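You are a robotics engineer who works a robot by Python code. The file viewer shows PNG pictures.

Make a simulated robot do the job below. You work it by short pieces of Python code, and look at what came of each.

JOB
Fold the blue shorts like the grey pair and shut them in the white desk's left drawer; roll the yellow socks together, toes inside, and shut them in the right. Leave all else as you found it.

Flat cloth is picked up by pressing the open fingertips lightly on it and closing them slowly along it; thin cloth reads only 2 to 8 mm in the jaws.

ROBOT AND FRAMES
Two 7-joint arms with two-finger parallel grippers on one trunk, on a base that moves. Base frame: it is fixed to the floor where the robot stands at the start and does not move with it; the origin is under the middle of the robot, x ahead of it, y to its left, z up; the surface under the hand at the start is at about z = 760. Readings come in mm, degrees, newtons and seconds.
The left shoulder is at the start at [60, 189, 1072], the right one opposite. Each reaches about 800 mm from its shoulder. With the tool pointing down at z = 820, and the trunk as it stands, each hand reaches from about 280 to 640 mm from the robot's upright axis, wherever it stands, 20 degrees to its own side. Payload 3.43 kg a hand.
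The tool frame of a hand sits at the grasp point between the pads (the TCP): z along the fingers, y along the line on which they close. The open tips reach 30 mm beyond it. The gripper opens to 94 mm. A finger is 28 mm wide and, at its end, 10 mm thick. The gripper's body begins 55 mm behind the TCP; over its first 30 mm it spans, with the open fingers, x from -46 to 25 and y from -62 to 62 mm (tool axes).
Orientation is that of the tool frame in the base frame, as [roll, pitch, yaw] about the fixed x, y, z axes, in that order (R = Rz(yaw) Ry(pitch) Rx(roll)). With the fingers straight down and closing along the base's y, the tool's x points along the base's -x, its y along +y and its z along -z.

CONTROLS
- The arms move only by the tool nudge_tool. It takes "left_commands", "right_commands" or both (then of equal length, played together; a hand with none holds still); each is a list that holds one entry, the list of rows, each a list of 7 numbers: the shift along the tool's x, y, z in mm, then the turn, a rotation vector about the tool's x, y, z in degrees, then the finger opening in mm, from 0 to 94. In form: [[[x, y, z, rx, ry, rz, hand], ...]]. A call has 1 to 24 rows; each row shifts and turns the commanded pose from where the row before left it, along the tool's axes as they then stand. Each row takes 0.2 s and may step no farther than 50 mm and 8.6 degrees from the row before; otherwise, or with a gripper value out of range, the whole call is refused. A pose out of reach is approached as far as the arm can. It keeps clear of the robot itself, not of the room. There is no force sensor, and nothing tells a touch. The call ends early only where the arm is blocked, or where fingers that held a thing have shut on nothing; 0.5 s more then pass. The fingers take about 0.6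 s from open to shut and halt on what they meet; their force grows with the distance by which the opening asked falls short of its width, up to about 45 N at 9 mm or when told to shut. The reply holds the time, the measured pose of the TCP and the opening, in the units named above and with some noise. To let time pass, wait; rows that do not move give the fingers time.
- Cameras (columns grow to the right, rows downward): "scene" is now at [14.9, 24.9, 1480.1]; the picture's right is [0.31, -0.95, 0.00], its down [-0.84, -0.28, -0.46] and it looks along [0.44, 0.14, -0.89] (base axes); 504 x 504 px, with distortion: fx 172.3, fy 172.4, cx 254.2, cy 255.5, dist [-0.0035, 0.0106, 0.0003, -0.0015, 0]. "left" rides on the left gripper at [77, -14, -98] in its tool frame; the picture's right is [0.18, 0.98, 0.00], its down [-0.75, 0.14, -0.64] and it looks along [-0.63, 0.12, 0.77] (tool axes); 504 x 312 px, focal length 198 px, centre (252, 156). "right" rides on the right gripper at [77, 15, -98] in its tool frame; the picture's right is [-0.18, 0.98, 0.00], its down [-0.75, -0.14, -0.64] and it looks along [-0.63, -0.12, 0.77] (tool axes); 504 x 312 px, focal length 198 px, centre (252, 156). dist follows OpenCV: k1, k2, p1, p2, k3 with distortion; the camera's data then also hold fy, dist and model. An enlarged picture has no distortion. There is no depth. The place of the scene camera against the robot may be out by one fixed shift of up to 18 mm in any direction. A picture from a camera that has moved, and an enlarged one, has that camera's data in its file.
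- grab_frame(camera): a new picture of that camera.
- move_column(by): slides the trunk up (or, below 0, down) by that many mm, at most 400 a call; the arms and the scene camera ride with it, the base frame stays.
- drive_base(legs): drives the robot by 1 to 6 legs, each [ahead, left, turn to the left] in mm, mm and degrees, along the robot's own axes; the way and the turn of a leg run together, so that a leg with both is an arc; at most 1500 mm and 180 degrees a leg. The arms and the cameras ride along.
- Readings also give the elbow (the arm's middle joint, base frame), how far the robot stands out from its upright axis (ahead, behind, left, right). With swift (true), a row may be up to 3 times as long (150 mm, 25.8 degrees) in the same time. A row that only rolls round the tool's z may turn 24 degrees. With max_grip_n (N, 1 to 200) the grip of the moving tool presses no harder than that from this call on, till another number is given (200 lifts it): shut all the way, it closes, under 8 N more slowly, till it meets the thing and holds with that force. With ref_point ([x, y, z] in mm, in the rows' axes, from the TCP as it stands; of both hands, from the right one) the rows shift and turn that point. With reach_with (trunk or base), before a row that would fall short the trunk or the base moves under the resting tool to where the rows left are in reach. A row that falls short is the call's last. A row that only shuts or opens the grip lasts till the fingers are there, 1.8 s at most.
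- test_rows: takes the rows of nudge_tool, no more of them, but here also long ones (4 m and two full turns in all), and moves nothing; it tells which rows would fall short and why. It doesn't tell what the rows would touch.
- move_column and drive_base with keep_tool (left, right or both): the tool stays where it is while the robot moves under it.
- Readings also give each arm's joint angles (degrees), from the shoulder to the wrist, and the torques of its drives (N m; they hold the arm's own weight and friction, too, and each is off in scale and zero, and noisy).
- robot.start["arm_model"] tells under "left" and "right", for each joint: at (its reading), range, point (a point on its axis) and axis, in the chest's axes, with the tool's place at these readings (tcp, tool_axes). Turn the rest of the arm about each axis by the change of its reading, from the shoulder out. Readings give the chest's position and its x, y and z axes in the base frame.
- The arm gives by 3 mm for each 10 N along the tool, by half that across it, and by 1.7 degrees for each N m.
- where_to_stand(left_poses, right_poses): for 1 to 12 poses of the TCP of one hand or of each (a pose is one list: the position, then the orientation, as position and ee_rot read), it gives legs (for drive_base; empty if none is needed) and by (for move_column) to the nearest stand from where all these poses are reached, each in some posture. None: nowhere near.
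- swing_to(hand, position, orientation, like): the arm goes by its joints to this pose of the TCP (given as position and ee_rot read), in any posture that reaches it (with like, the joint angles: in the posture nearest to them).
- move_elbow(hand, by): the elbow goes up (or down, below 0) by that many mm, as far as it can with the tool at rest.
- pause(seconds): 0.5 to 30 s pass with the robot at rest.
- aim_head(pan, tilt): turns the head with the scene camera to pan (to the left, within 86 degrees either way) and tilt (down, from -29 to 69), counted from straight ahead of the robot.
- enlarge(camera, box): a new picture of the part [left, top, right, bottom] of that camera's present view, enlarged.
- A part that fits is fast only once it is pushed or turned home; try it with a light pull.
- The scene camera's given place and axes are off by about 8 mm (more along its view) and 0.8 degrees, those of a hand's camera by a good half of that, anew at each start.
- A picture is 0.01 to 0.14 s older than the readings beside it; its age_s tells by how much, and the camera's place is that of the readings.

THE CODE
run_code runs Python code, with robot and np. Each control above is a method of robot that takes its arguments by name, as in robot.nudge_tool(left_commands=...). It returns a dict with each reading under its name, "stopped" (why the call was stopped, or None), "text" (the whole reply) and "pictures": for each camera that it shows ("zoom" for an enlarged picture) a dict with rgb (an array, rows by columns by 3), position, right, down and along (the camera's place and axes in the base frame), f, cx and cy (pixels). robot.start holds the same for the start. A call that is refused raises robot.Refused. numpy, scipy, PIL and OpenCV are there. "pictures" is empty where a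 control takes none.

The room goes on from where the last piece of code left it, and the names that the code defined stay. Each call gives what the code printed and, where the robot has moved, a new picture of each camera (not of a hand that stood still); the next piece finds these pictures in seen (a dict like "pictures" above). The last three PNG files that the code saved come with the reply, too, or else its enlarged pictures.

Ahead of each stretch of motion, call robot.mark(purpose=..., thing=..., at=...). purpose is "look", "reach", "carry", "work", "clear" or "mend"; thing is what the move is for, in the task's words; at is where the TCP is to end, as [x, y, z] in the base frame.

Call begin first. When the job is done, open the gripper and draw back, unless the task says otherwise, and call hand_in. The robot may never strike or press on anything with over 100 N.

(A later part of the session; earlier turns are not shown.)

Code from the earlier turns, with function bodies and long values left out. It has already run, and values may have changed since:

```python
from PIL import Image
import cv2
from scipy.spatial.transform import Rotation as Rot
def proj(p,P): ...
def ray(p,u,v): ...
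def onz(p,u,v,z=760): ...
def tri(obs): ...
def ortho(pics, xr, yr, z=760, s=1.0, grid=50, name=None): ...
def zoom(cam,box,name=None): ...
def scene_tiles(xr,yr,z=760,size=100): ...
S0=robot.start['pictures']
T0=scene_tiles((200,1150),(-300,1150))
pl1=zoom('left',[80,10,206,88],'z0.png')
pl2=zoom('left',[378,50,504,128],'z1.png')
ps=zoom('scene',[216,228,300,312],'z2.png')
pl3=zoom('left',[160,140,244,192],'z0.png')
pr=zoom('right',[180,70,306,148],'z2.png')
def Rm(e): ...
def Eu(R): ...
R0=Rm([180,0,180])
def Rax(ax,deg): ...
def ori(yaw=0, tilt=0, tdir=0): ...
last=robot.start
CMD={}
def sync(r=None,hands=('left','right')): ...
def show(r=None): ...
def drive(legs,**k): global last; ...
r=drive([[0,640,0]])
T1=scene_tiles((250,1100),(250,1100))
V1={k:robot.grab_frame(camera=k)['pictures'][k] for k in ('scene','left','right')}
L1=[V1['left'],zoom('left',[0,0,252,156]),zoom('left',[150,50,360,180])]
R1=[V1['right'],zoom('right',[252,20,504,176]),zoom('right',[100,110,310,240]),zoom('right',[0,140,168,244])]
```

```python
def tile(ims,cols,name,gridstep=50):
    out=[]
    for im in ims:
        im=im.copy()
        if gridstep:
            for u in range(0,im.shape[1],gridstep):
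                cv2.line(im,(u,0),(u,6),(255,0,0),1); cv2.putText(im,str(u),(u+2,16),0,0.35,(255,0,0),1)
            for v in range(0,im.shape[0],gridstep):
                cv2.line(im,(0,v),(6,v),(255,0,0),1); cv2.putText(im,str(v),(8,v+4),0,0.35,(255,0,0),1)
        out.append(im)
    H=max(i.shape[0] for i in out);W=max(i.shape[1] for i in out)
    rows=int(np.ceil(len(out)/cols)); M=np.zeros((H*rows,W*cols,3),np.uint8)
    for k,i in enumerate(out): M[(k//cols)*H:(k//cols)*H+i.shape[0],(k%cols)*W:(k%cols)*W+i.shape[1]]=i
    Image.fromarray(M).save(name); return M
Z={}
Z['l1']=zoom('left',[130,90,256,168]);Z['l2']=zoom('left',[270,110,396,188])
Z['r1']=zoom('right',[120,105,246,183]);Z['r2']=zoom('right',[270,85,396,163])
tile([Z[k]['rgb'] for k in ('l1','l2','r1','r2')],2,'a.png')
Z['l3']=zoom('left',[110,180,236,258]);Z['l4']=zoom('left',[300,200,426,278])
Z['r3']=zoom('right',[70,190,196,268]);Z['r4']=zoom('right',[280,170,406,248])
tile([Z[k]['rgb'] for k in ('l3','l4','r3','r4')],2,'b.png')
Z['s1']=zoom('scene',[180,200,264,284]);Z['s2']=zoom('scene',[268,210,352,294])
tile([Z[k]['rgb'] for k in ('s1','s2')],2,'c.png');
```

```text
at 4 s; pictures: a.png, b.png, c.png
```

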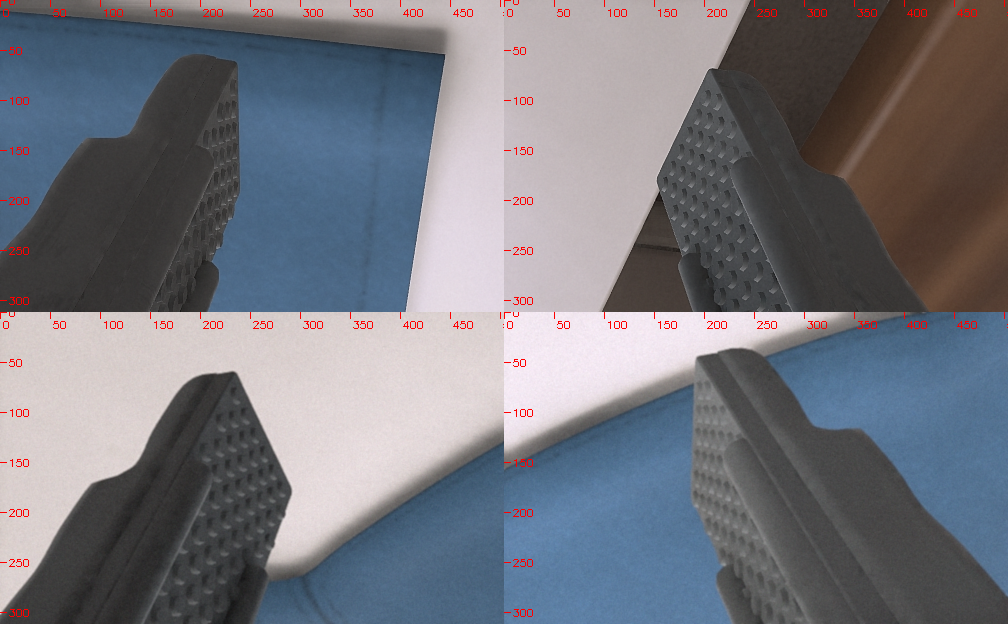

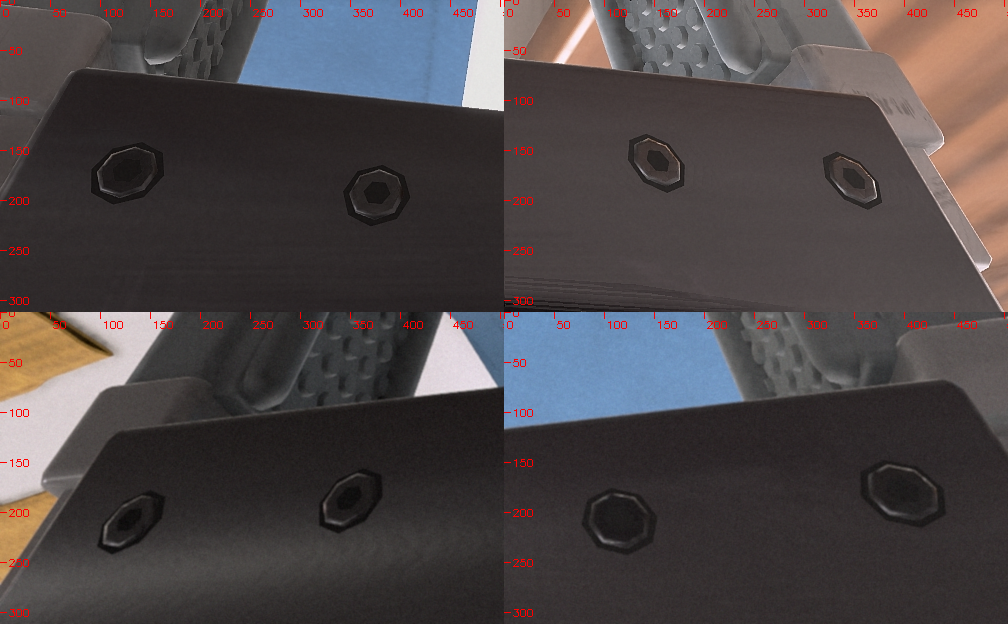

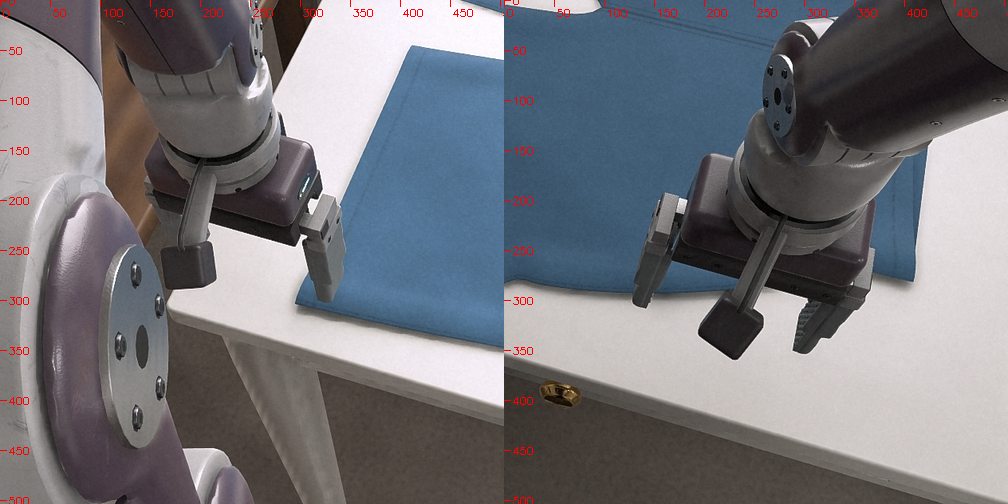

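```python
from scipy.optimize import least_squares
NOM={'left':dict(position=np.array([77,-14,-98.]),),'right':{}}
def toolcam(p,r,h):
    R=Rm(r[h+'_ee_rot']);t=np.array(r[h+'_position'])
    q=dict(p);q['position']=R.T@(p['position']-t)
    for k in('right','down','along'): q[k]=R.T@p[k]
    return q
TC={}
for h in('left','right'):
    a=[toolcam(S0[h],robot.start,h),toolcam(V1[h],last,h)]
    TC[h]={k:np.mean([x[k] for x in a],0) for k in('position','right','down','along')}
    print(h,[{k:np.round(x[k],3) for k in('position','right','down','along')} for x in a])
def corr(p,e):
    M=np.stack([p['right'],p['down'],p['along']],1)
    q=dict(p);q['position']=p['position']+M@e[:3]
    M2=M@Rot.from_rotvec(np.radians(e[3:6])).as_matrix()
    q['right'],q['down'],q['along']=M2[:,0],M2[:,1],M2[:,2]
    return q
def withtool(z,h):
    q=dict(z);q.update(TC[h]);return q
# tool-frame observations: (hand, zoom key, feature, sign y, u, v)
TO=[('left','l1','tn',-1,237,62),('left','l1','tf',-1,240,190),('left','l2','tn',1,206,68),('left','l2','tf',1,153,179),
('right','r1','tn',-1,235,60),('right','r1','tf',-1,292,178),('right','r2','tn',1,192,45),('right','r2','tf',1,188,178),
('left','l3','s2',-1,127,173),('left','l3','s1',-1,376,194),('left','l4','s1',1,153,161),('left','l4','s2',1,349,180),
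('right','r3','s2',-1,131,209),('right','r3','s1',-1,351,188),('right','r4','s1',1,116,208),('right','r4','s2',1,399,181)]
ZC=dict(Z)
def tfeat(g,f,s):
    a,sx,sz,y1,y2,tz,ty=g
    return {'tn':[a,s*ty,tz],'tf':[-a,s*ty,tz],'s1':[sx,s*y1,sz],'s2':[sx,s*y2,sz]}[f]
def res_tool(x):
    E={'left':x[0:6],'right':x[6:12]};g=x[12:19];out=[]
    for h,k,f,s,u,v in TO:
        out+=list((proj(corr(withtool(ZC[k],h),E[h]),tfeat(g,f,s))-[u,v])/2.0)
    for h in E: out+=list(E[h][:3]/3)+list(E[h][3:]/0.5)
    out+=[(g[5]-30)/1.0,(g[6]-47)/0.5,(g[1]-25)/2]
    return np.array(out)
s=least_squares(res_tool,np.r_[np.zeros(12),10,25,-60,20,40,30,47])
print(np.round(s.x,2));print(np.round(s.fun,1))
XT=s.x
```

```text
left [{'position': array([ 76.822, -14.23 , -97.364]), 'right': array([ 0.185,  0.983, -0.002]), 'down': array([-0.753,  0.141, -0.643]), 'along': array([-0.632,  0.12 ,  0.766])}, {'position': array([ 76.645, -14.535, -97.563]), 'right': array([ 0.185,  0.983, -0.002]), 'down': array([-0.754,  0.14 , -0.642]), 'along': array([-0.631,  0.12 ,  0.767])}]
right [{'position': array([ 77.794,  14.651, -97.334]), 'right': array([-0.183,  0.983, -0.002]), 'down': array([-0.754, -0.141, -0.642]), 'along': array([-0.631, -0.116,  0.767])}, {'position': array([ 77.948,  14.745, -97.399]), 'right': array([-0.183,  0.983, -0.002]), 'down': array([-0.753, -0.142, -0.642]), 'along': array([-0.632, -0.116,  0.766])}]
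[-2.430e+00 -3.910e+00 -9.600e-01  3.000e-02  7.000e-02  3.200e-01
  1.410e+00  1.030e+00  6.620e+00 -1.400e-01  4.000e-02 -7.000e-02
  1.321e+01  2.392e+01 -6.433e+01  2.140e+01  3.898e+01  2.931e+01
  4.752e+01]
[ 0.   0.4 -0.2 -0.1 -0.3  0.3  0.3 -0.6  0.5 -0.4 -0.  -0.8  0.  -0.5
 -0.1  1.6 -0.  -0.6  0.   0.1 -0.   0.6  0.1 -0.1  0.3  0.6 -0.2  0.2
 -0.2  0.  -0.  -0.6 -0.8 -1.3 -0.3  0.1  0.1  0.6  0.5  0.3  2.2 -0.3
  0.1 -0.1 -0.7  1.  -0.5]
at 4 s; pictures: none, as the robot has not moved
```

```python
EH={'left':XT[0:6],'right':XT[6:12]}
def crop(pics,c,z=760,h=25,s=5):
    o=ortho(pics,(c[0]-h,c[0]+h),(c[1]-h,c[1]+h),z=z,s=s,grid=10); return o
ims=[crop(T0,(365,905)),crop(T1,(365,895)),crop(L1,(360,910)),crop(T1,(648,895)),crop(R1,(625,905)),
crop(T0,(522,254)),crop(T1,(521,242)),crop([S0['left']],(522,270)),crop(R1,(503,250)),crop(T0,(680,254)),
crop(T0,(446,235)),crop(T1,(444,220)),crop([S0['left'],pl3],(446,250)),crop(R1,(427,222)),crop(T1,(680,242)),
crop(T0,(360,-108)),crop([S0['right'],pr],(345,-100)),crop(T0,(390,-138)),crop([S0['right'],pr],(375,-130)),crop(T1,(897,403))]
tile(ims,5,'a.png',0)
ims=[crop(T0,(328,990)),crop(T1,(328,990)),crop(L1,(328,1005)),crop(T0,(328,-228)),crop([S0['right']],(315,-220)),crop(T0,(897,415))]
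tile(ims,3,'b.png',0);
```

```text
at 4 s; pictures: a.png, b.png
```

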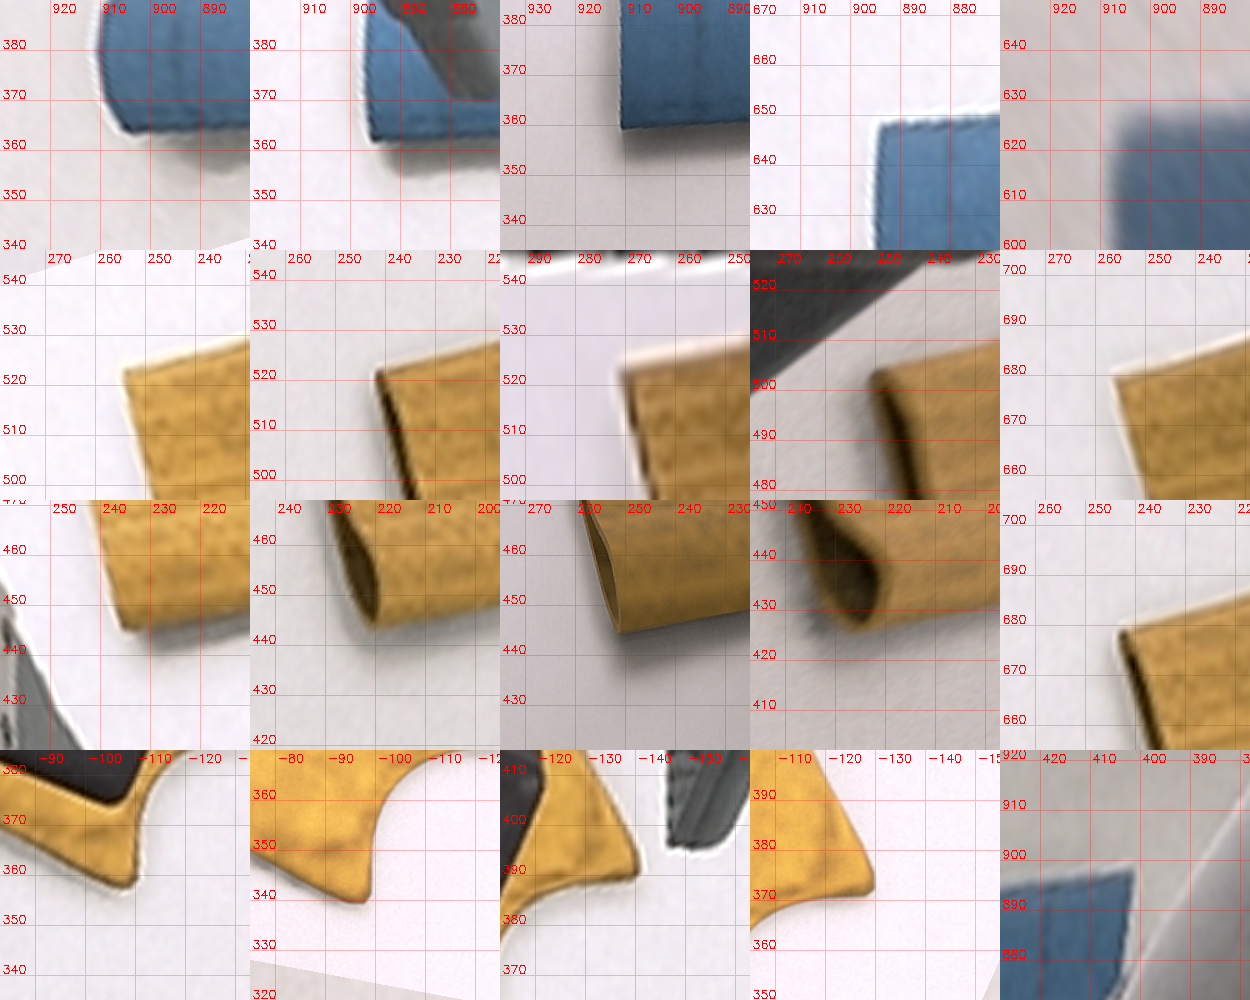

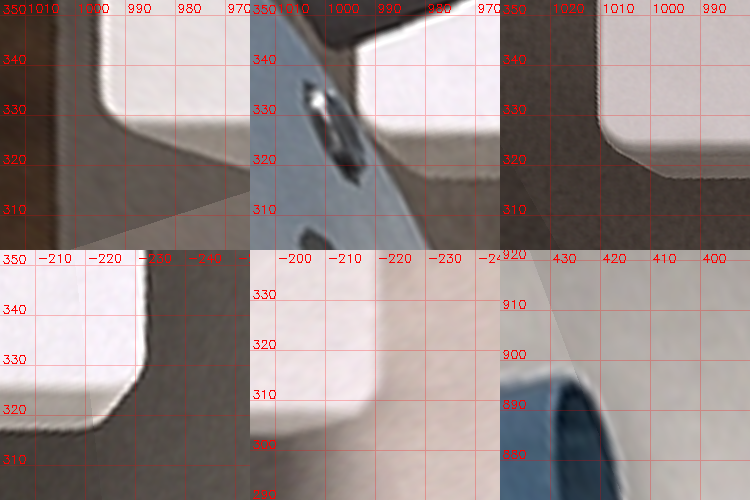

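```python
VW={'S0':('scene',S0['scene']),'S1':('scene',V1['scene']),'L0':('left',S0['left']),'L1':('left',V1['left']),'R0':('right',S0['right']),'R1':('right',V1['right'])}
WO=[('hem','S0',363.4,905),('hem','S1',361.8,896),('hem','L1',359.4,910.8),('ihem','S1',648,894.4),('ihem','R1',626,907.2),
('c1','S0',522.8,254.2),('c1','S1',521.8,241.8),('c1','L0',523,271.2),('c1','R1',503.8,250.6),('c2','S0',680,256),('c2','S1',678.4,243.2),
('c3','S0',445.2,235.8),('c3','S1',443.6,220.8),('c3','L0',444.6,251.2),('c3','R1',426,226),
('t1','S0',357.8,-109),('t1','R0',339.8,-97.6),('t2','S0',390,-140.6),('t2','R0',371.8,-129.6),('w','S1',897.8,401.4),('w','S0',896.6,426.2),
('dl','S0',328.5,995),('dl','S1',326,993.8),('dl','L1',324,1010.6),('dr','S0',325.6,-232),('dr','R0',308,-220.5)]
names=sorted({o[0] for o in WO})
r1=last
def xf(p,t,w,c):
    R=Rot.from_rotvec(np.radians(w)).as_matrix();q=dict(p)
    q['position']=c+t+R@(p['position']-c)
    for k in('right','down','along'): q[k]=R@p[k]
    return q
def res_all(x,verbose=False):
    out=list(res_tool(x[:19]))
    E={'left':x[0:6],'right':x[6:12],'scene':x[19:25]}
    A={'left':x[25:31],'right':x[31:37]};b=x[37:40]
    P=x[40:].reshape(-1,3)
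    cams={}
    for k,(c,p) in VW.items():
        q=corr(p,E[c]); rr=robot.start if k[1]=='0' else r1
        if c!='scene': q=xf(q,A[c][:3],A[c][3:],np.array(rr[c+'_position']))
        if k[1]=='1': q=xf(q,np.array([b[0],b[1],0]),[0,0,b[2]],np.array([0,635,0.]))
        cams[k]=q
    for n,k,X,Y in WO:
        p=VW[k][1];uv=proj(p,[X,Y,760]);
        d=ray(cams[k],*uv);v=P[names.index(n)]-cams[k]['position']
        out+=list((v-d*(v@d))/1.0)
    for key,h,s,u,v in [('s1','left',-1,318,300),('s2','right',1,141,307),('s2','right',-1,290,350)]:
        pt=np.array(r1[h+'_position'])+A[h][:3]+Rm(r1[h+'_ee_rot'])@np.array([x[12],s*x[18],x[17]])
        q=corr(ZC[key],E['scene']);d=ray(q,u,v);v=pt-q['position'];out+=list((v-d*(v@d))/1.2)
    out+=list(E['scene'][:3]/12)+list(E['scene'][3:]/0.6)
    for h in A: out+=list(A[h][:3]/2.5)+list(A[h][3:]/0.4)
    out+=list(b/[1,1,0.1])
    out+=[(P[names.index('dl')][2]-P[names.index('dr')][2])/0.5]
    return np.array(out)
P0=np.array([[*[o[2:] for o in WO if o[0]==n][0],765] for n in names],float)
s=least_squares(res_all,np.r_[XT,np.zeros(21),P0.ravel()])
XA=s.x
np.set_printoptions(suppress=True,precision=2,linewidth=160)
print('L',XA[:6],'R',XA[6:12],'g',XA[12:19]);print('S',XA[19:25]);print('AL',XA[25:31],'AR',XA[31:37],'b',XA[37:40])
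for n,p in zip(names,XA[40:].reshape(-1,3)): print(n,p)
print(s.cost,np.abs(s.fun).max())
```

```text
L [-2.38 -3.98 -1.92 -0.01  0.05  0.32] R [ 1.32  0.94  5.69 -0.22  0.09 -0.06] g [ 13.3   24.27 -64.89  21.51  39.19  29.42  47.85]
S [-9.87  1.67  5.65 -0.26 -0.41 -0.05]
AL [-3.   -2.63 -0.74 -0.02  0.12  0.01] AR [ 3.08  2.21  0.99  0.27 -0.24  0.03] b [0.31 0.08 0.01]
c1 [506.74 265.26 764.52]
c2 [660.7  267.43 763.61]
c3 [429.05 246.19 767.09]
dl [ 316.9  1005.6   758.91]
dr [ 316.96 -215.28  758.91]
hem [348.09 905.54 767.12]
ihem [628.28 905.45 765.43]
t1 [348.04 -93.44 759.93]
t2 [ 376.75 -122.93  766.11]
w [857.41 428.12 776.56]
14.12853980921073 1.898185344184579
at 4 s; pictures: none, as the robot has not moved
```

```python
EC={'left':XA[0:6],'right':XA[6:12],'scene':XA[19:25]}
AO={'left':XA[25:28],'right':XA[31:34]}
def fix(p,c,world=False):
    q=corr(p,EC[c])
    if world and c!='scene': q['position']=q['position']+AO[c]
    return q
def fixs(ps,c,world=False): return [fix(p,c,world) for p in ps]
def gain(ims):
    return ims
ortho(fixs(T1,'scene'),(280,1050),(300,1050),z=764,s=1.3,name='o0.png')
G0=fixs(T0,'scene')
ortho(G0,(650,1030),(-230,250),z=775,s=2,name='o1.png')
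g1=zoom('scene',[360,170,444,254],'z0.png')
```

```text
at 4 s; pictures: o0.png, o1.png, z0.png
```

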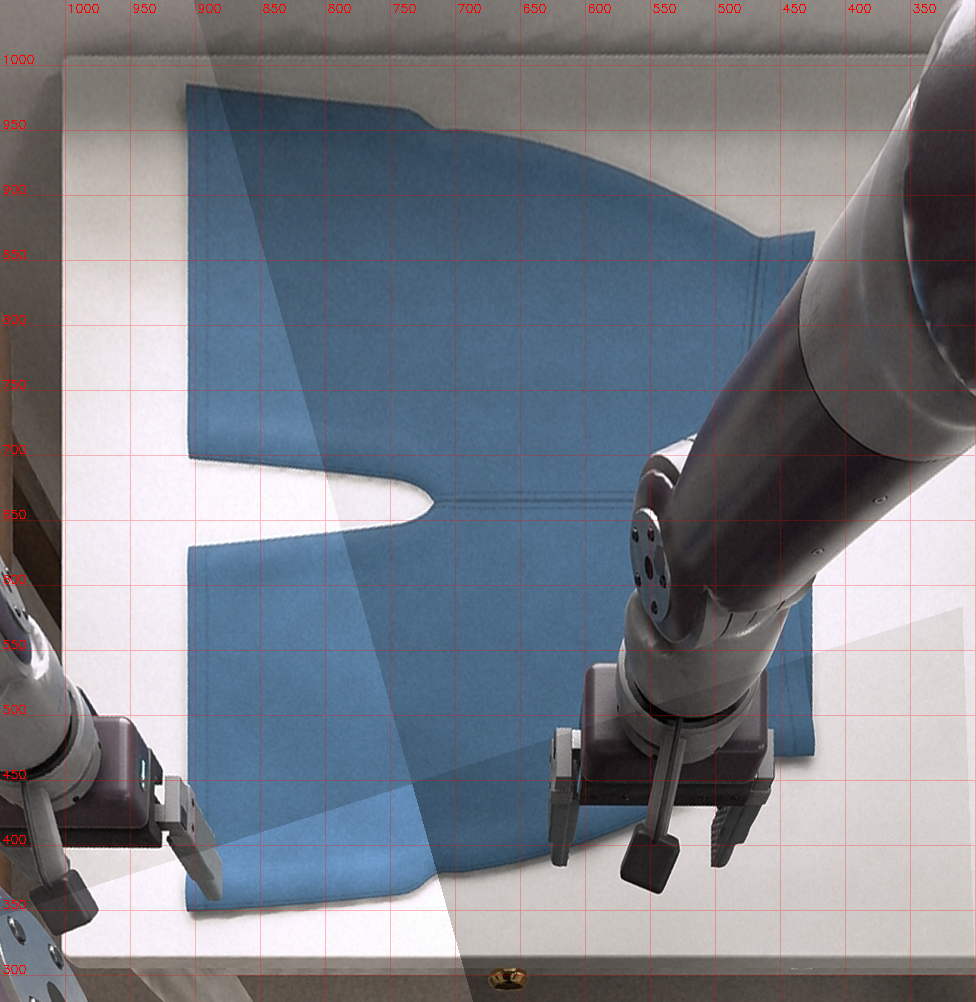

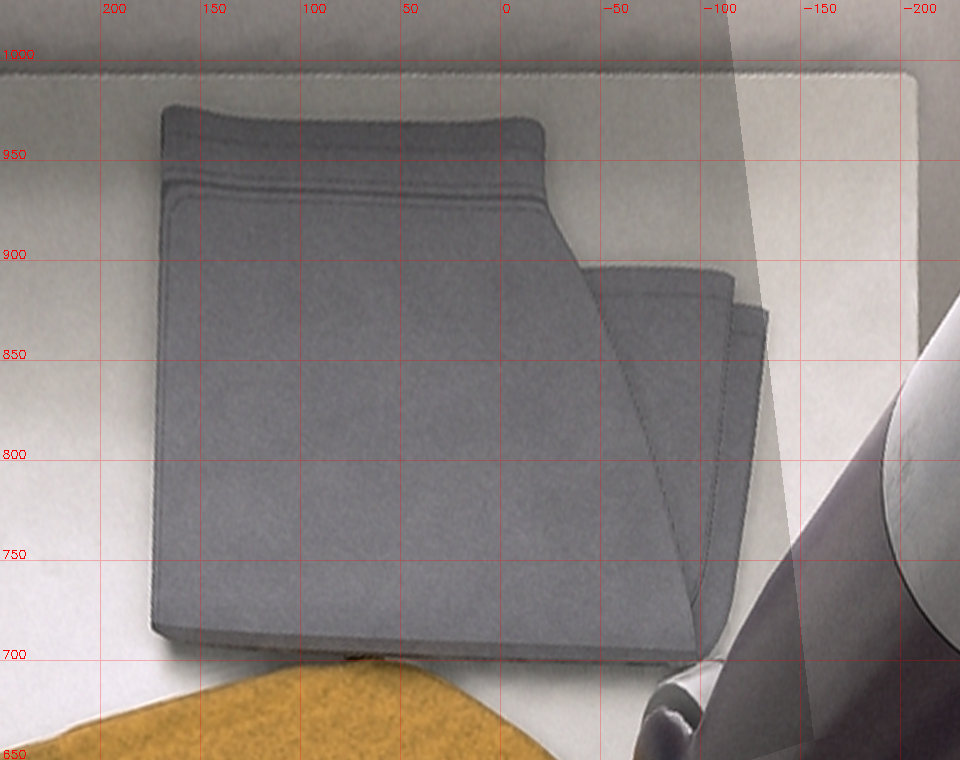

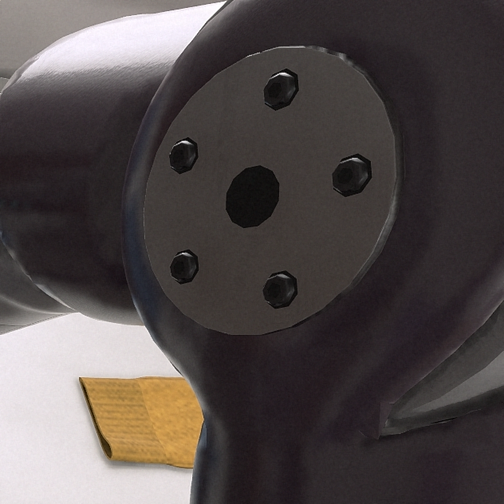

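```python
from scipy.spatial.transform import Slerp
from scipy.interpolate import PchipInterpolator, CubicSpline
def dense(h,wps,ns,smooth=True):
    """wps: list of (pos,R,w) (None keeps); ns rows per stretch"""
    P=[CMD[h][0]];Rs=[CMD[h][1]];W=[CMD[h][2]]
    for p,R,w in wps:
        P.append(P[-1] if p is None else np.array(p,float));Rs.append(Rs[-1] if R is None else R);W.append(W[-1] if w is None else w)
    t=np.r_[0,np.cumsum(ns)];tt=np.arange(1,t[-1]+1)
    P=np.array(P)
    PP=PchipInterpolator(t,P)(tt) if smooth and len(t)>2 else np.stack([np.interp(tt,t,P[:,i]) for i in range(3)],1)
    RR=Slerp(t,Rot.from_matrix(np.array(Rs)))(tt).as_matrix()
    WW=np.interp(tt,t,W)
    return list(zip(PP,RR,WW))
def torows(start,poses):
    p,R=start[0],start[1];rows=[]
    for q,S,w in poses:
        d=R.T@(q-p);v=np.degrees(Rot.from_matrix(R.T@S).as_rotvec())
        rows.append([*map(float,np.round(d,3)),*map(float,np.round(v,3)),float(round(w,1))]);p,R=q,S
    return rows
def plan(L=None,R=None,ns=None,smooth=True):
    D={}
    if L is not None: D['left']=dense('left',L,ns,smooth)
    if R is not None: D['right']=dense('right',R,ns,smooth)
    return D
def check(D):
    a={h+'_commands':[torows(CMD[h],D[h])[:24]] for h in D}
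    for h in D:
        rr=np.array(torows(CMD[h],D[h]));print(h,len(rr),'max step',np.linalg.norm(rr[:,:3],axis=1).max().round(1),np.linalg.norm(rr[:,3:6],axis=1).max().round(1))
    print(robot.test_rows(**a)['text'])
def run(D,quiet=False,**k):
    global last
    n=len(next(iter(D.values())))
    for h in D:
        rr=np.array(torows(CMD[h],D[h]))
        if not k.get('swift'): assert np.linalg.norm(rr[:,:3],axis=1).max()<=50 and np.linalg.norm(rr[:,3:6],axis=1).max()<=8.6,(h,np.linalg.norm(rr[:,:3],axis=1).max(),np.linalg.norm(rr[:,3:6],axis=1).max())
    for i in range(0,n,24):
        a={h+'_commands':[torows(CMD[h],D[h][i:i+24])] for h in D}
        last=robot.nudge_tool(**a,**k)
        for h in D: CMD[h]=list(D[h][i:i+24][-1])
        if last['stopped']:
            print('STOPPED',last['text']); sync(hands=tuple(D)); break
    if not quiet: show()
    return last
def go(L=None,R=None,ns=None,smooth=True,**k): return run(plan(L,R,ns,smooth),**k)
def hz(h,name=None,box=None):
    p=zoom(h,box or [126,60,378,216],name); return p
D=plan(L=[([366,888,815],ori(-90),56)],R=[([478,443,815],ori(90),56)],ns=[11])
check(D)
```

```text
left 11 max step 5.7 8.2
right 11 max step 18.2 8.2
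every row is in reach
at 4 s; pictures: scene
```

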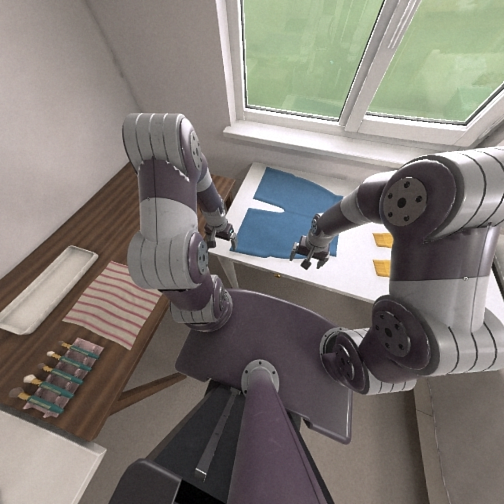

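```python
robot.mark(purpose='reach',thing='blue shorts',at=[370,888,790])
D=plan(L=[([370,888,818],ori(-90),56)],R=[([482,443,818],ori(90),56)],ns=[11])
run(D)
def handview(h,c,z=765,half=80,s=3.5,name=None):
    ps=[robot.grab_frame(camera=h)['pictures'][h],zoom(h,[126,40,378,196])]
    return ortho(fixs(ps,h),(c[0]-half,c[0]+half),(c[1]-half,c[1]+half),z=z,s=s,grid=20,name=name),ps
a,pa=handview('left',(370,890));b,pb=handview('right',(480,440))
tile([a,b],2,'a.png',0);tile([pa[1]['rgb'],pb[1]['rgb']],2,'b.png',0);
```

```text
t 7.2 stopped None base [-0.8, 635.0, -0.4] chest z 1071.8 out [530.0, 230.0, 360.0, 290.0]
  left [368.6, 887.8, 818.0] [-179.9, -0.2, 90.2] w 56.1 | cmd [370. 888. 818.] 
     q [12.0, 18.8, 39.9, 105.5, -0.7, 15.6, -100.9] tau [-0.43, -10.03, -8.03, -2.0, 0.0, 0.02, 0.01]
  right [480.4, 443.8, 819.3] [-179.9, 0.0, -89.9] w 56.1 | cmd [482. 443. 818.] 
     q [0.0, 39.7, 20.0, 91.1, 0.0, 29.1, -90.4] tau [-0.13, -14.35, -8.93, -3.8, -0.03, -0.01, 0.06]
at 7 s; pictures: scene, right, left, a.png, b.png
```

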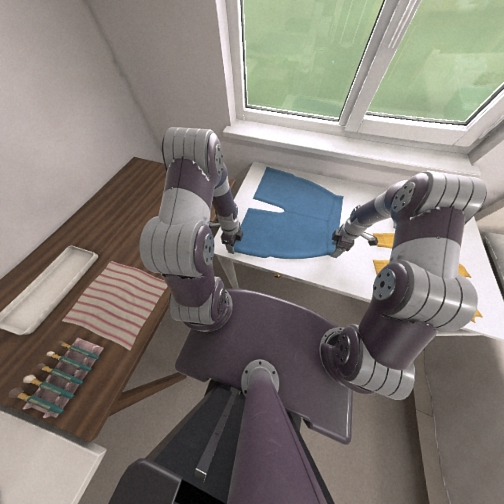

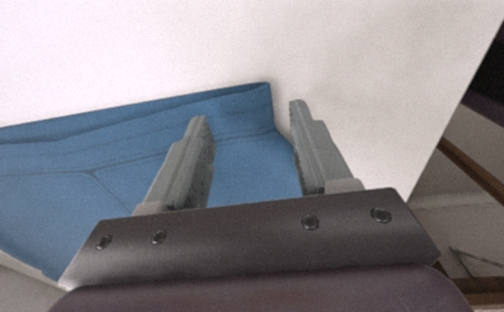

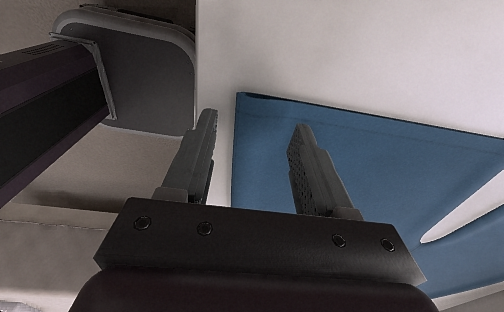

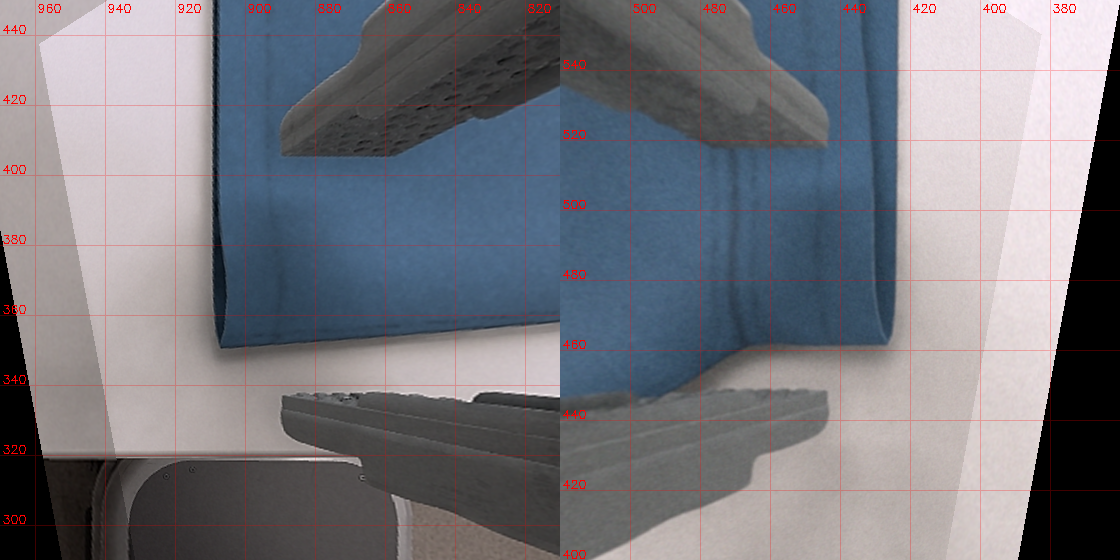

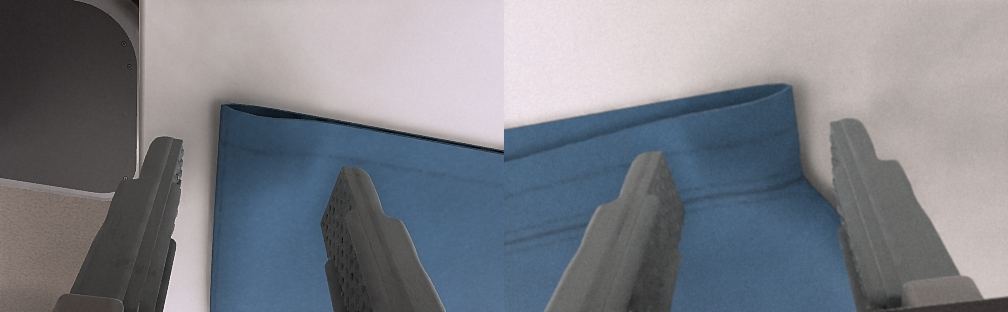

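```python
robot.mark(purpose='reach',thing='blue shorts',at=[372,888,789])
go(L=[([372,888,795],None,None),([372,888,790],None,None)],R=[([482,443,794],None,None),([482,443,788.5],None,None)],ns=[3,2])
def hv(name='b.png',box=[126,40,378,196],hands=('left','right')):
    ps=[zoom(h,box) for h in hands]; tile([p['rgb'] for p in ps],2,name,0); return ps
hv();
```

```text
t 8.4 stopped None base [-0.8, 635.0, -0.4] chest z 1072.1 out [530.0, 230.0, 360.0, 290.0]
  left [371.1, 888.5, 793.3] [179.6, -0.3, 90.2] w 55.8 | cmd [372. 888. 790.] 
     q [12.0, 23.2, 41.5, 102.6, -0.9, 12.3, -100.7] tau [-0.06, -8.41, -6.2, -1.4, 0.03, -0.17, 0.03]
  right [481.3, 443.7, 793.4] [-179.5, 0.1, -89.9] w 55.8 | cmd [482.  443.  788.5] 
     q [0.1, 43.3, 21.1, 89.1, 0.2, 26.0, -90.6] tau [0.04, -10.31, -5.98, -2.64, 0.01, -0.2, 0.01]
at 8 s; pictures: scene, right, left, b.png
```

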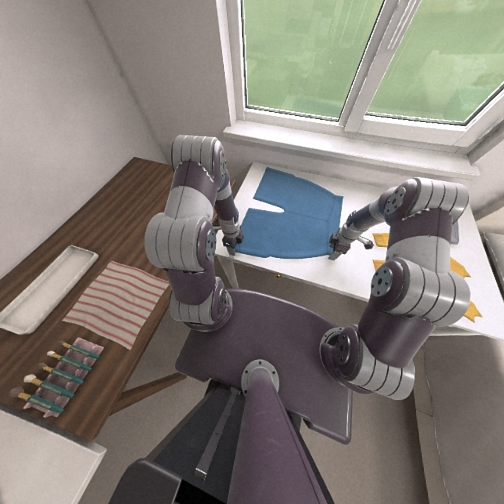

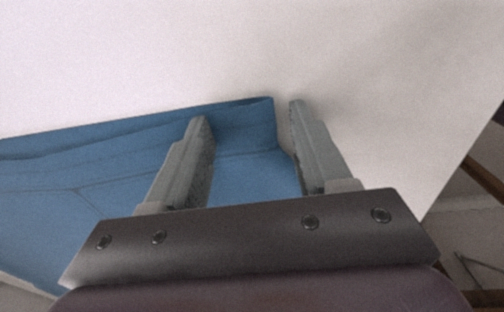

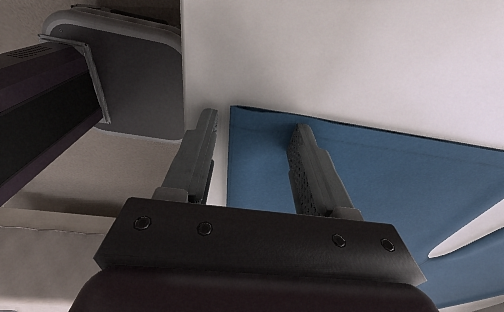

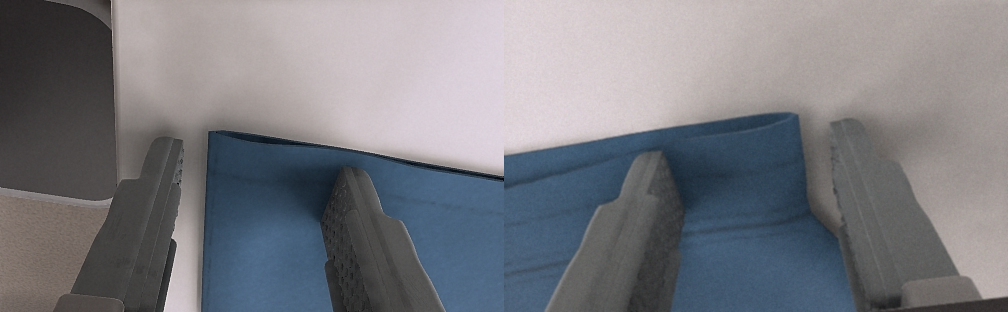

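```python
robot.mark(purpose='work',thing='blue shorts',at=[372,888,791])
go(L=[([372,888,791],None,48),([372,888,791],None,14),(None,None,0)],R=[([482,443,790.5],None,48),([482,443,790.5],None,14),(None,None,0)],ns=[1,6,1],smooth=False)
hv();
```

```text
t 20.6 stopped None base [-0.8, 635.1, -0.4] chest z 1071.6 out [530.0, 230.0, 360.0, 290.0]
  left [372.3, 888.2, 795.1] [179.9, -0.2, 89.8] w 10.5 | cmd [372. 888. 791.] 
     q [12.0, 23.0, 41.1, 102.7, -0.6, 13.0, -101.3] tau [-0.36, -6.54, -4.34, 0.13, 0.01, 0.39, 0.0]
  right [481.3, 443.5, 794.0] [-179.8, 0.1, -89.8] w 8.8 | cmd [482.  443.  790.5] 
     q [0.1, 43.2, 21.0, 89.0, 0.3, 26.5, -90.8] tau [0.49, -11.93, -7.2, -2.37, -0.19, -0.02, 0.1]
at 21 s; pictures: scene, right, left, b.png
```

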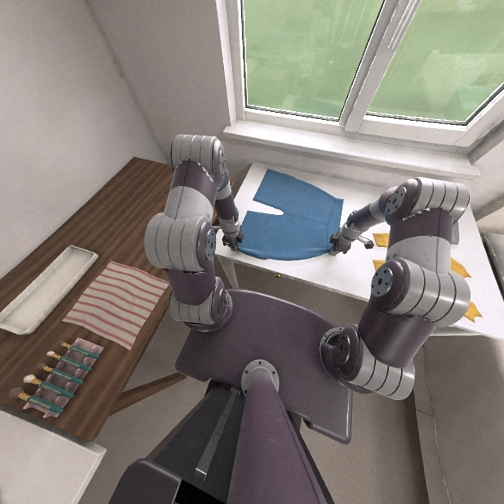

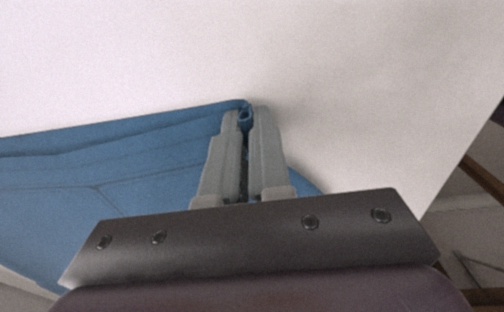

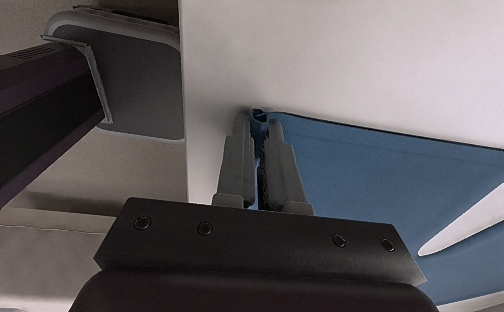

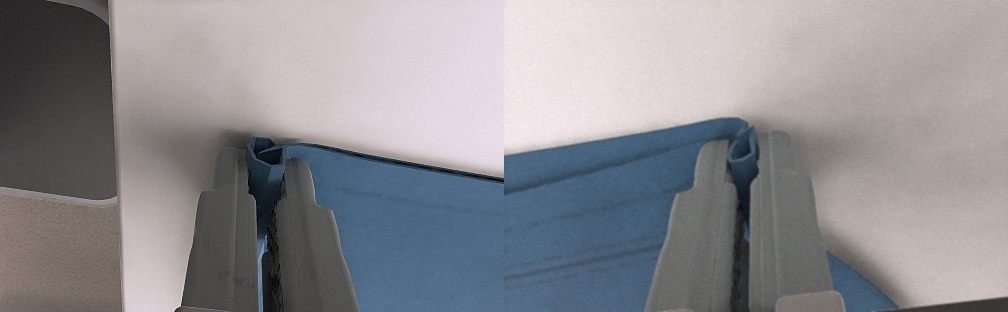

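```python
robot.mark(purpose='work',thing='blue shorts',at=[360,888,1000])
D=plan(L=[([366,888,835],None,0),([355,888,1005],None,0)],R=[([474,443,820],None,0),([412,443,910],None,0)],ns=[3,8])
check(D);run(D)
def top(xr,yr,z=764,s=1.2,name='o0.png',grid=50,size=100):
    T=fixs(scene_tiles(xr,yr,z,size),'scene');ortho(T,xr,yr,z=z,s=s,name=name,grid=grid);return T
T2=top((250,1050),(300,1050))
```

```text
left 11 max step 25.4 0.0
right 11 max step 16.4 0.0
every row is in reach
t 23.4 stopped None base [-0.8, 635.0, -0.4] chest z 1071.7 out [460.0, 230.0, 360.0, 290.0]
  left [354.5, 887.8, 1005.5] [-179.9, -0.1, 89.8] w 4.4 | cmd [ 355.  888. 1005.] 
     q [12.7, -3.9, 23.2, 113.2, -0.1, 47.4, -102.5] tau [0.07, -6.52, -8.07, -4.54, -0.18, 0.04, 0.03]
  right [411.6, 443.2, 911.2] [-180.0, 0.0, -89.9] w 8.8 | cmd [412. 443. 910.] 
     q [0.2, 17.8, 20.5, 109.0, 0.0, 32.6, -90.6] tau [0.03, -10.39, -8.54, -4.17, -0.17, 0.04, 0.05]
at 24 s; pictures: scene, right, left, o0.png
```

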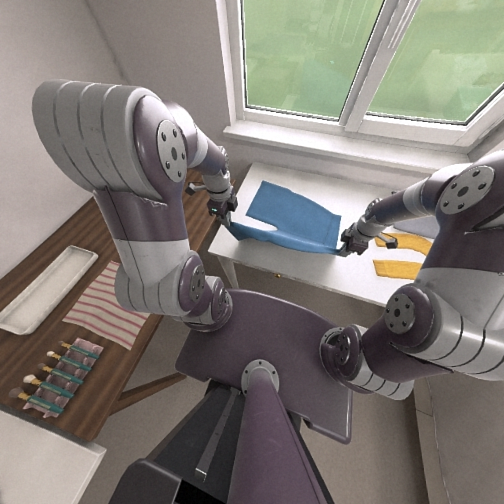

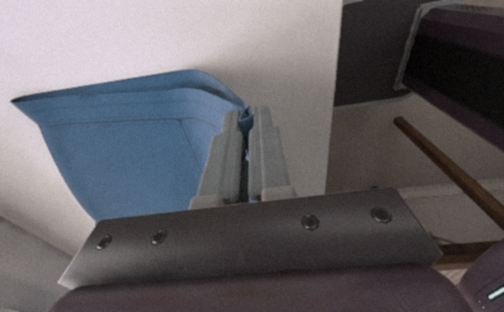

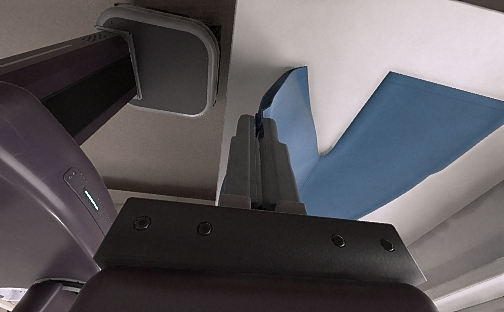

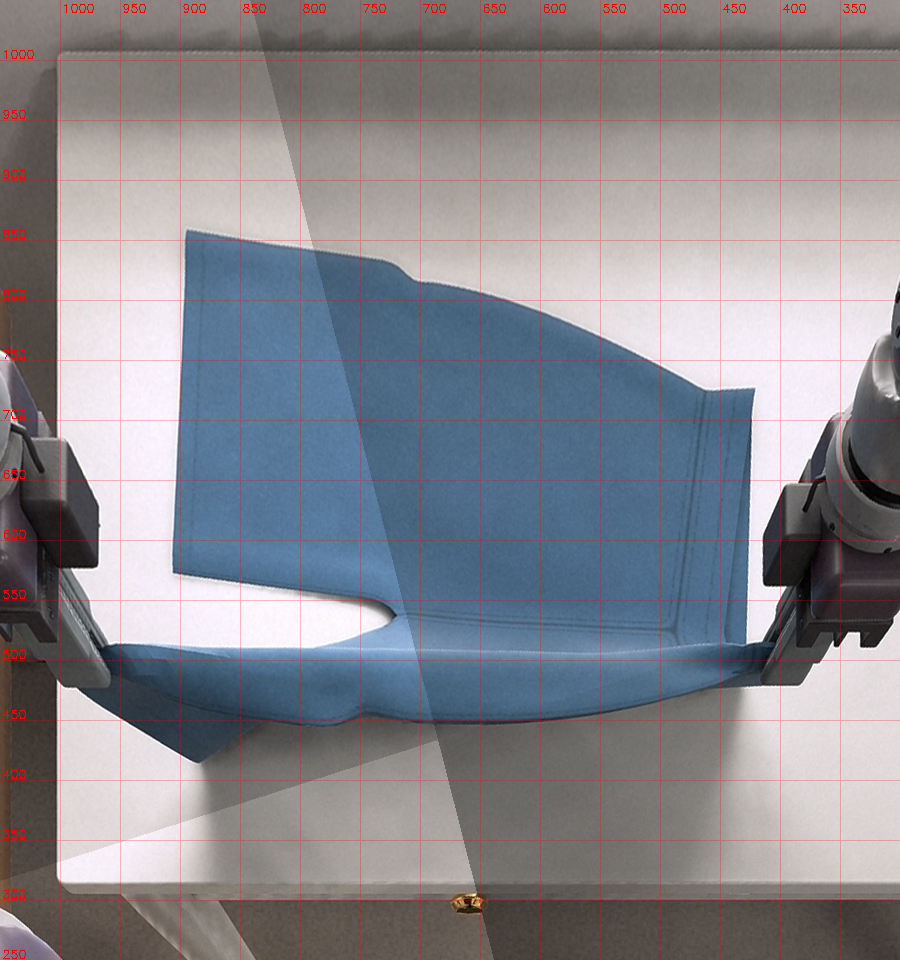

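```python
a=zoom('left',[200,50,340,170]);b=zoom('right',[170,50,310,170])
c=zoom('scene',[200,185,284,269]);d=zoom('scene',[290,195,374,279])
tile([a['rgb'],b['rgb'],c['rgb'],d['rgb']],2,'a.png',0);
```

```text
at 24 s; pictures: a.png
```

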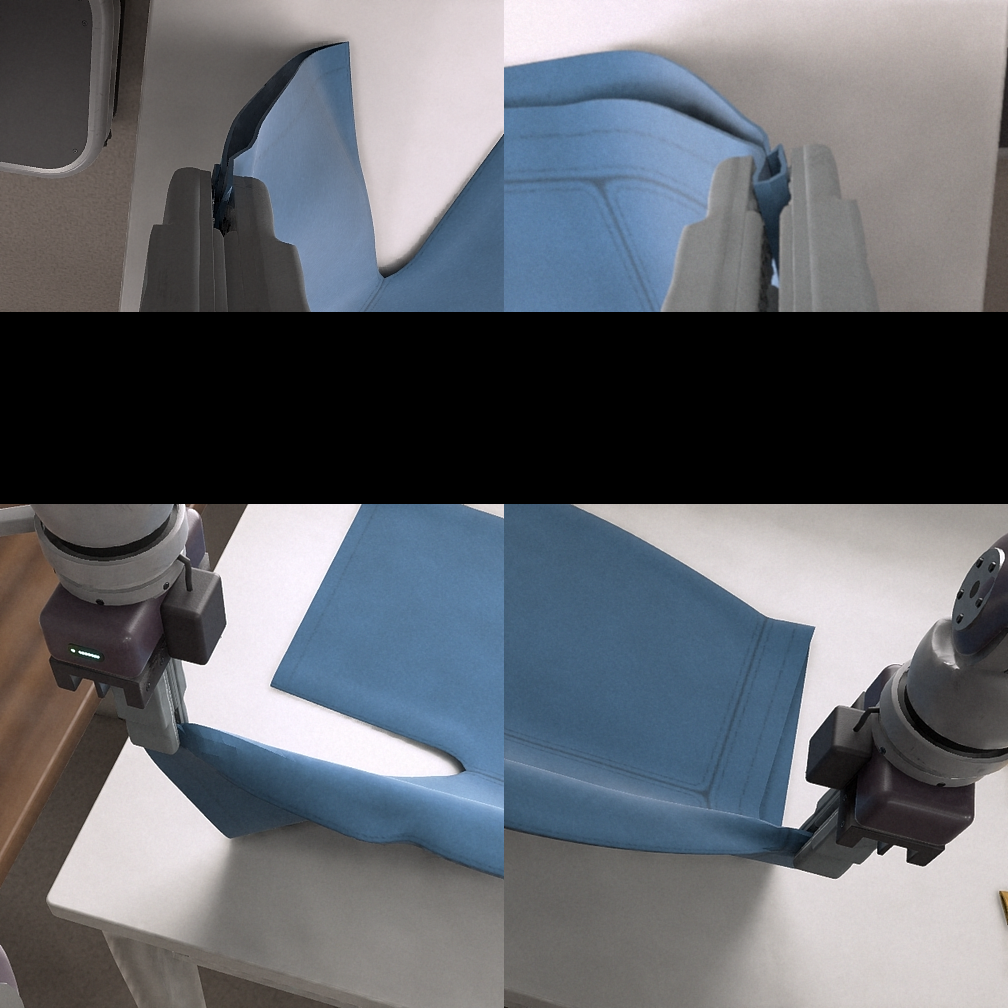

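```python
AM=robot.start['arm_model']
def fk(h,q):
    m=AM[h];R=np.eye(3);t=np.zeros(3);pts=[]
    for i in range(7):
        p=np.array(m['point'][i]);a=np.array(m['axis'][i]);a=a/np.linalg.norm(a)
        pts.append(R@p+t)
        Ri=Rot.from_rotvec(a*np.radians(q[i]-m['at'][i])).as_matrix()
        t=R@(p-Ri@p)+t;R=R@Ri
    return R@np.array(m['tcp'])+t,R@np.array(m['tool_axes']).T,np.array(pts)
def ik(h,pos,R,stand,q0,margin=2):
    bx,by,hd,cz=stand;B=Rax([0,0,1],hd)
    p=B.T@(np.array(pos)-[bx+2,by,cz]);S=B.T@R
    rg=np.array(AM[h]['range']);lo,hi=rg[:,0]+margin,rg[:,1]-margin
    q0=np.clip(q0,lo+.01,hi-.01)
    def f(q):
        a,b,_=fk(h,q);return np.r_[a-p,4*np.degrees(Rot.from_matrix(S.T@b).as_rotvec()),0.01*(q-q0)]
    s=least_squares(f,q0,bounds=(lo,hi),max_nfev=60)
    return s.x,np.linalg.norm(s.fun[:6])
def joints_world(h,q,stand):
    bx,by,hd,cz=stand;B=Rax([0,0,1],hd);a,b,pts=fk(h,q)
    return np.vstack([pts,a])@B.T+[bx+2,by,cz]
qL=np.array(last['left_joint angles']);qR=np.array(last['right_joint angles'])
HL=[(355,1005),(450,1035),(546,1043),(640,1020),(730,950),(790,865),(820,805)]
for st in [(0,635,0,1072),(0,635,0,1150),(0,635,0,1200),(230,625,0,1072),(230,625,0,1120),(230,625,0,1150),(230,625,0,1200),(260,625,0,1150),(260,625,0,1200)]:
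    print(st,[round(ik('left',[x,888,z],ori(-90),st,qL)[1]) for x,z in HL],[round(ik('right',[x,443,z],ori(90),st,qR)[1]) for x,z in [(412,910),(522,933),(575,925),(670,805)]])
pL=robot.grab_frame(camera='left')['pictures']['left']
a=zoom('left',[0,0,252,156],'a.png');b=zoom('left',[0,110,210,240],'b.png')
```

```text
(0, 635, 0, 1072) [0, 11, 39, 62, 84, 108, 130] [0, 0, 8, 31]
(0, 635, 0, 1150) [0, 0, 11, 41, 72, 109, 140] [0, 0, 0, 30]
(0, 635, 0, 1200) [0, 0, 0, 30, 69, 115, 150] [0, 0, 0, 36]
(230, 625, 0, 1072) [59, 1, 0, 0, 0, 0, 0] [19, 0, 0, 0]
(230, 625, 0, 1120) [51, 0, 0, 0, 0, 0, 0] [0, 0, 0, 0]
(230, 625, 0, 1150) [41, 0, 0, 0, 0, 0, 0] [0, 0, 0, 0]
(230, 625, 0, 1200) [17, 0, 0, 0, 0, 0, 0] [0, 0, 0, 0]
(260, 625, 0, 1150) [52, 14, 0, 0, 0, 0, 0] [0, 0, 0, 0]
(260, 625, 0, 1200) [27, 0, 0, 0, 0, 0, 0] [0, 0, 0, 0]
at 24 s; pictures: a.png, b.png
```

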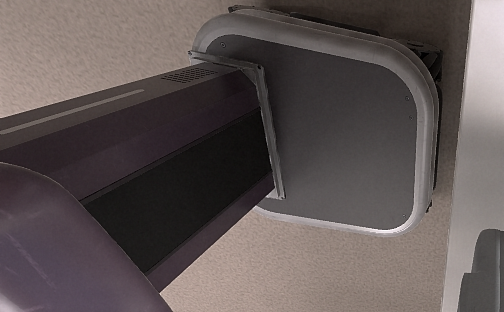

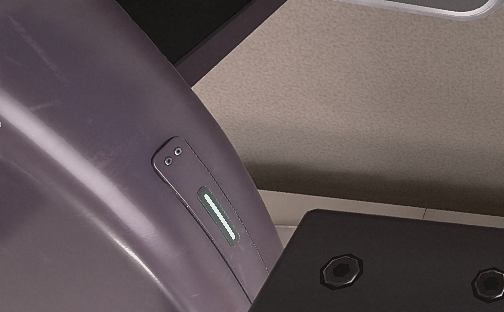

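```python
A_=fix(a,'left');B_=fix(b,'left')
def ony(p,u,v,y):
    d=ray(p,u,v);return p['position']+d*(y-p['position'][1])/d[1]
def onx(p,u,v,x):
    d=ray(p,u,v);return p['position']+d*(x-p['position'][0])/d[0]
for z in (150,200,250,300,350):
    print(z,onz(A_,330,33,z),onz(A_,330,230,z),onz(A_,432,150,z),onz(A_,262,75,z),onz(A_,284,196,z))
print('LED',ony(B_,220,215,635),'chest bottom',ony(B_,246,182,635))
```

```text
150 [ 17.68 831.79 150.  ] [-24.37 387.16 150.  ] [229.31 642.75 150.  ] [-128.41  732.49  150.  ] [-128.39  464.7   150.  ]
200 [ 34.43 838.96 200.  ] [ -5.41 417.69 200.  ] [234.94 659.85 200.  ] [-103.98  744.88  200.  ] [-103.97  491.16  200.  ]
250 [ 51.18 846.14 250.  ] [ 13.55 448.22 250.  ] [240.58 676.95 250.  ] [-79.56 757.27 250.  ] [-79.55 517.61 250.  ]
300 [ 67.93 853.31 300.  ] [ 32.5  478.75 300.  ] [246.21 694.06 300.  ] [-55.14 769.66 300.  ] [-55.12 544.07 300.  ]
350 [ 84.68 860.49 350.  ] [ 51.46 509.28 350.  ] [251.84 711.16 350.  ] [-30.71 782.05 350.  ] [-30.7  570.53 350.  ]
LED [106.37 635.   878.09] chest bottom [106.94 635.   845.45]
at 24 s; pictures: none, as the robot has not moved
```

```python
st=(180,635,0,1072)
print([round(ik('left',[x,888,z],ori(-90),st,qL)[1]) for x,z in [(590,1025),(700,950),(780,865),(825,808)]])
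robot.mark(purpose='work',thing='blue shorts',at=[590,888,1025])
D=plan(L=[([410,888,1025],None,0)],R=[([405,443,912],None,0)],ns=[3])
check(D);run(D,quiet=True)
drive([[180,0,0]])
T3=top((350,1000),(300,1050))
a=zoom('left',[150,20,400,180]);b=zoom('right',[100,20,350,180])
tile([a['rgb'],b['rgb']],2,'a.png',0);
```

```text
[0, 0, 6, 20]
left 3 max step 19.5 0.0
right 3 max step 2.4 0.0
every row is in reach
t 27.1 stopped None base [180.0, 632.7, -0.6] chest z 1071.4 out [460.0, 240.0, 360.0, 290.0]
  left [589.9, 886.6, 1024.6] [-179.8, 0.0, 89.7] w 4.1 | cmd [ 589.9  886.6 1024.6] 
     q [10.9, 5.1, 19.3, 101.1, -0.1, 54.4, -100.7] tau [0.64, -9.25, -8.67, -4.7, -0.14, -0.07, -0.01]
  right [583.9, 441.8, 912.6] [179.9, 0.0, -90.0] w 8.8 | cmd [583.9 441.8 912.6] 
     q [0.1, 16.5, 20.8, 110.4, 0.0, 32.2, -90.5] tau [0.01, -10.71, -7.77, -3.45, -0.18, -0.11, 0.08]
at 28 s; pictures: scene, right, left, o0.png, a.png
```

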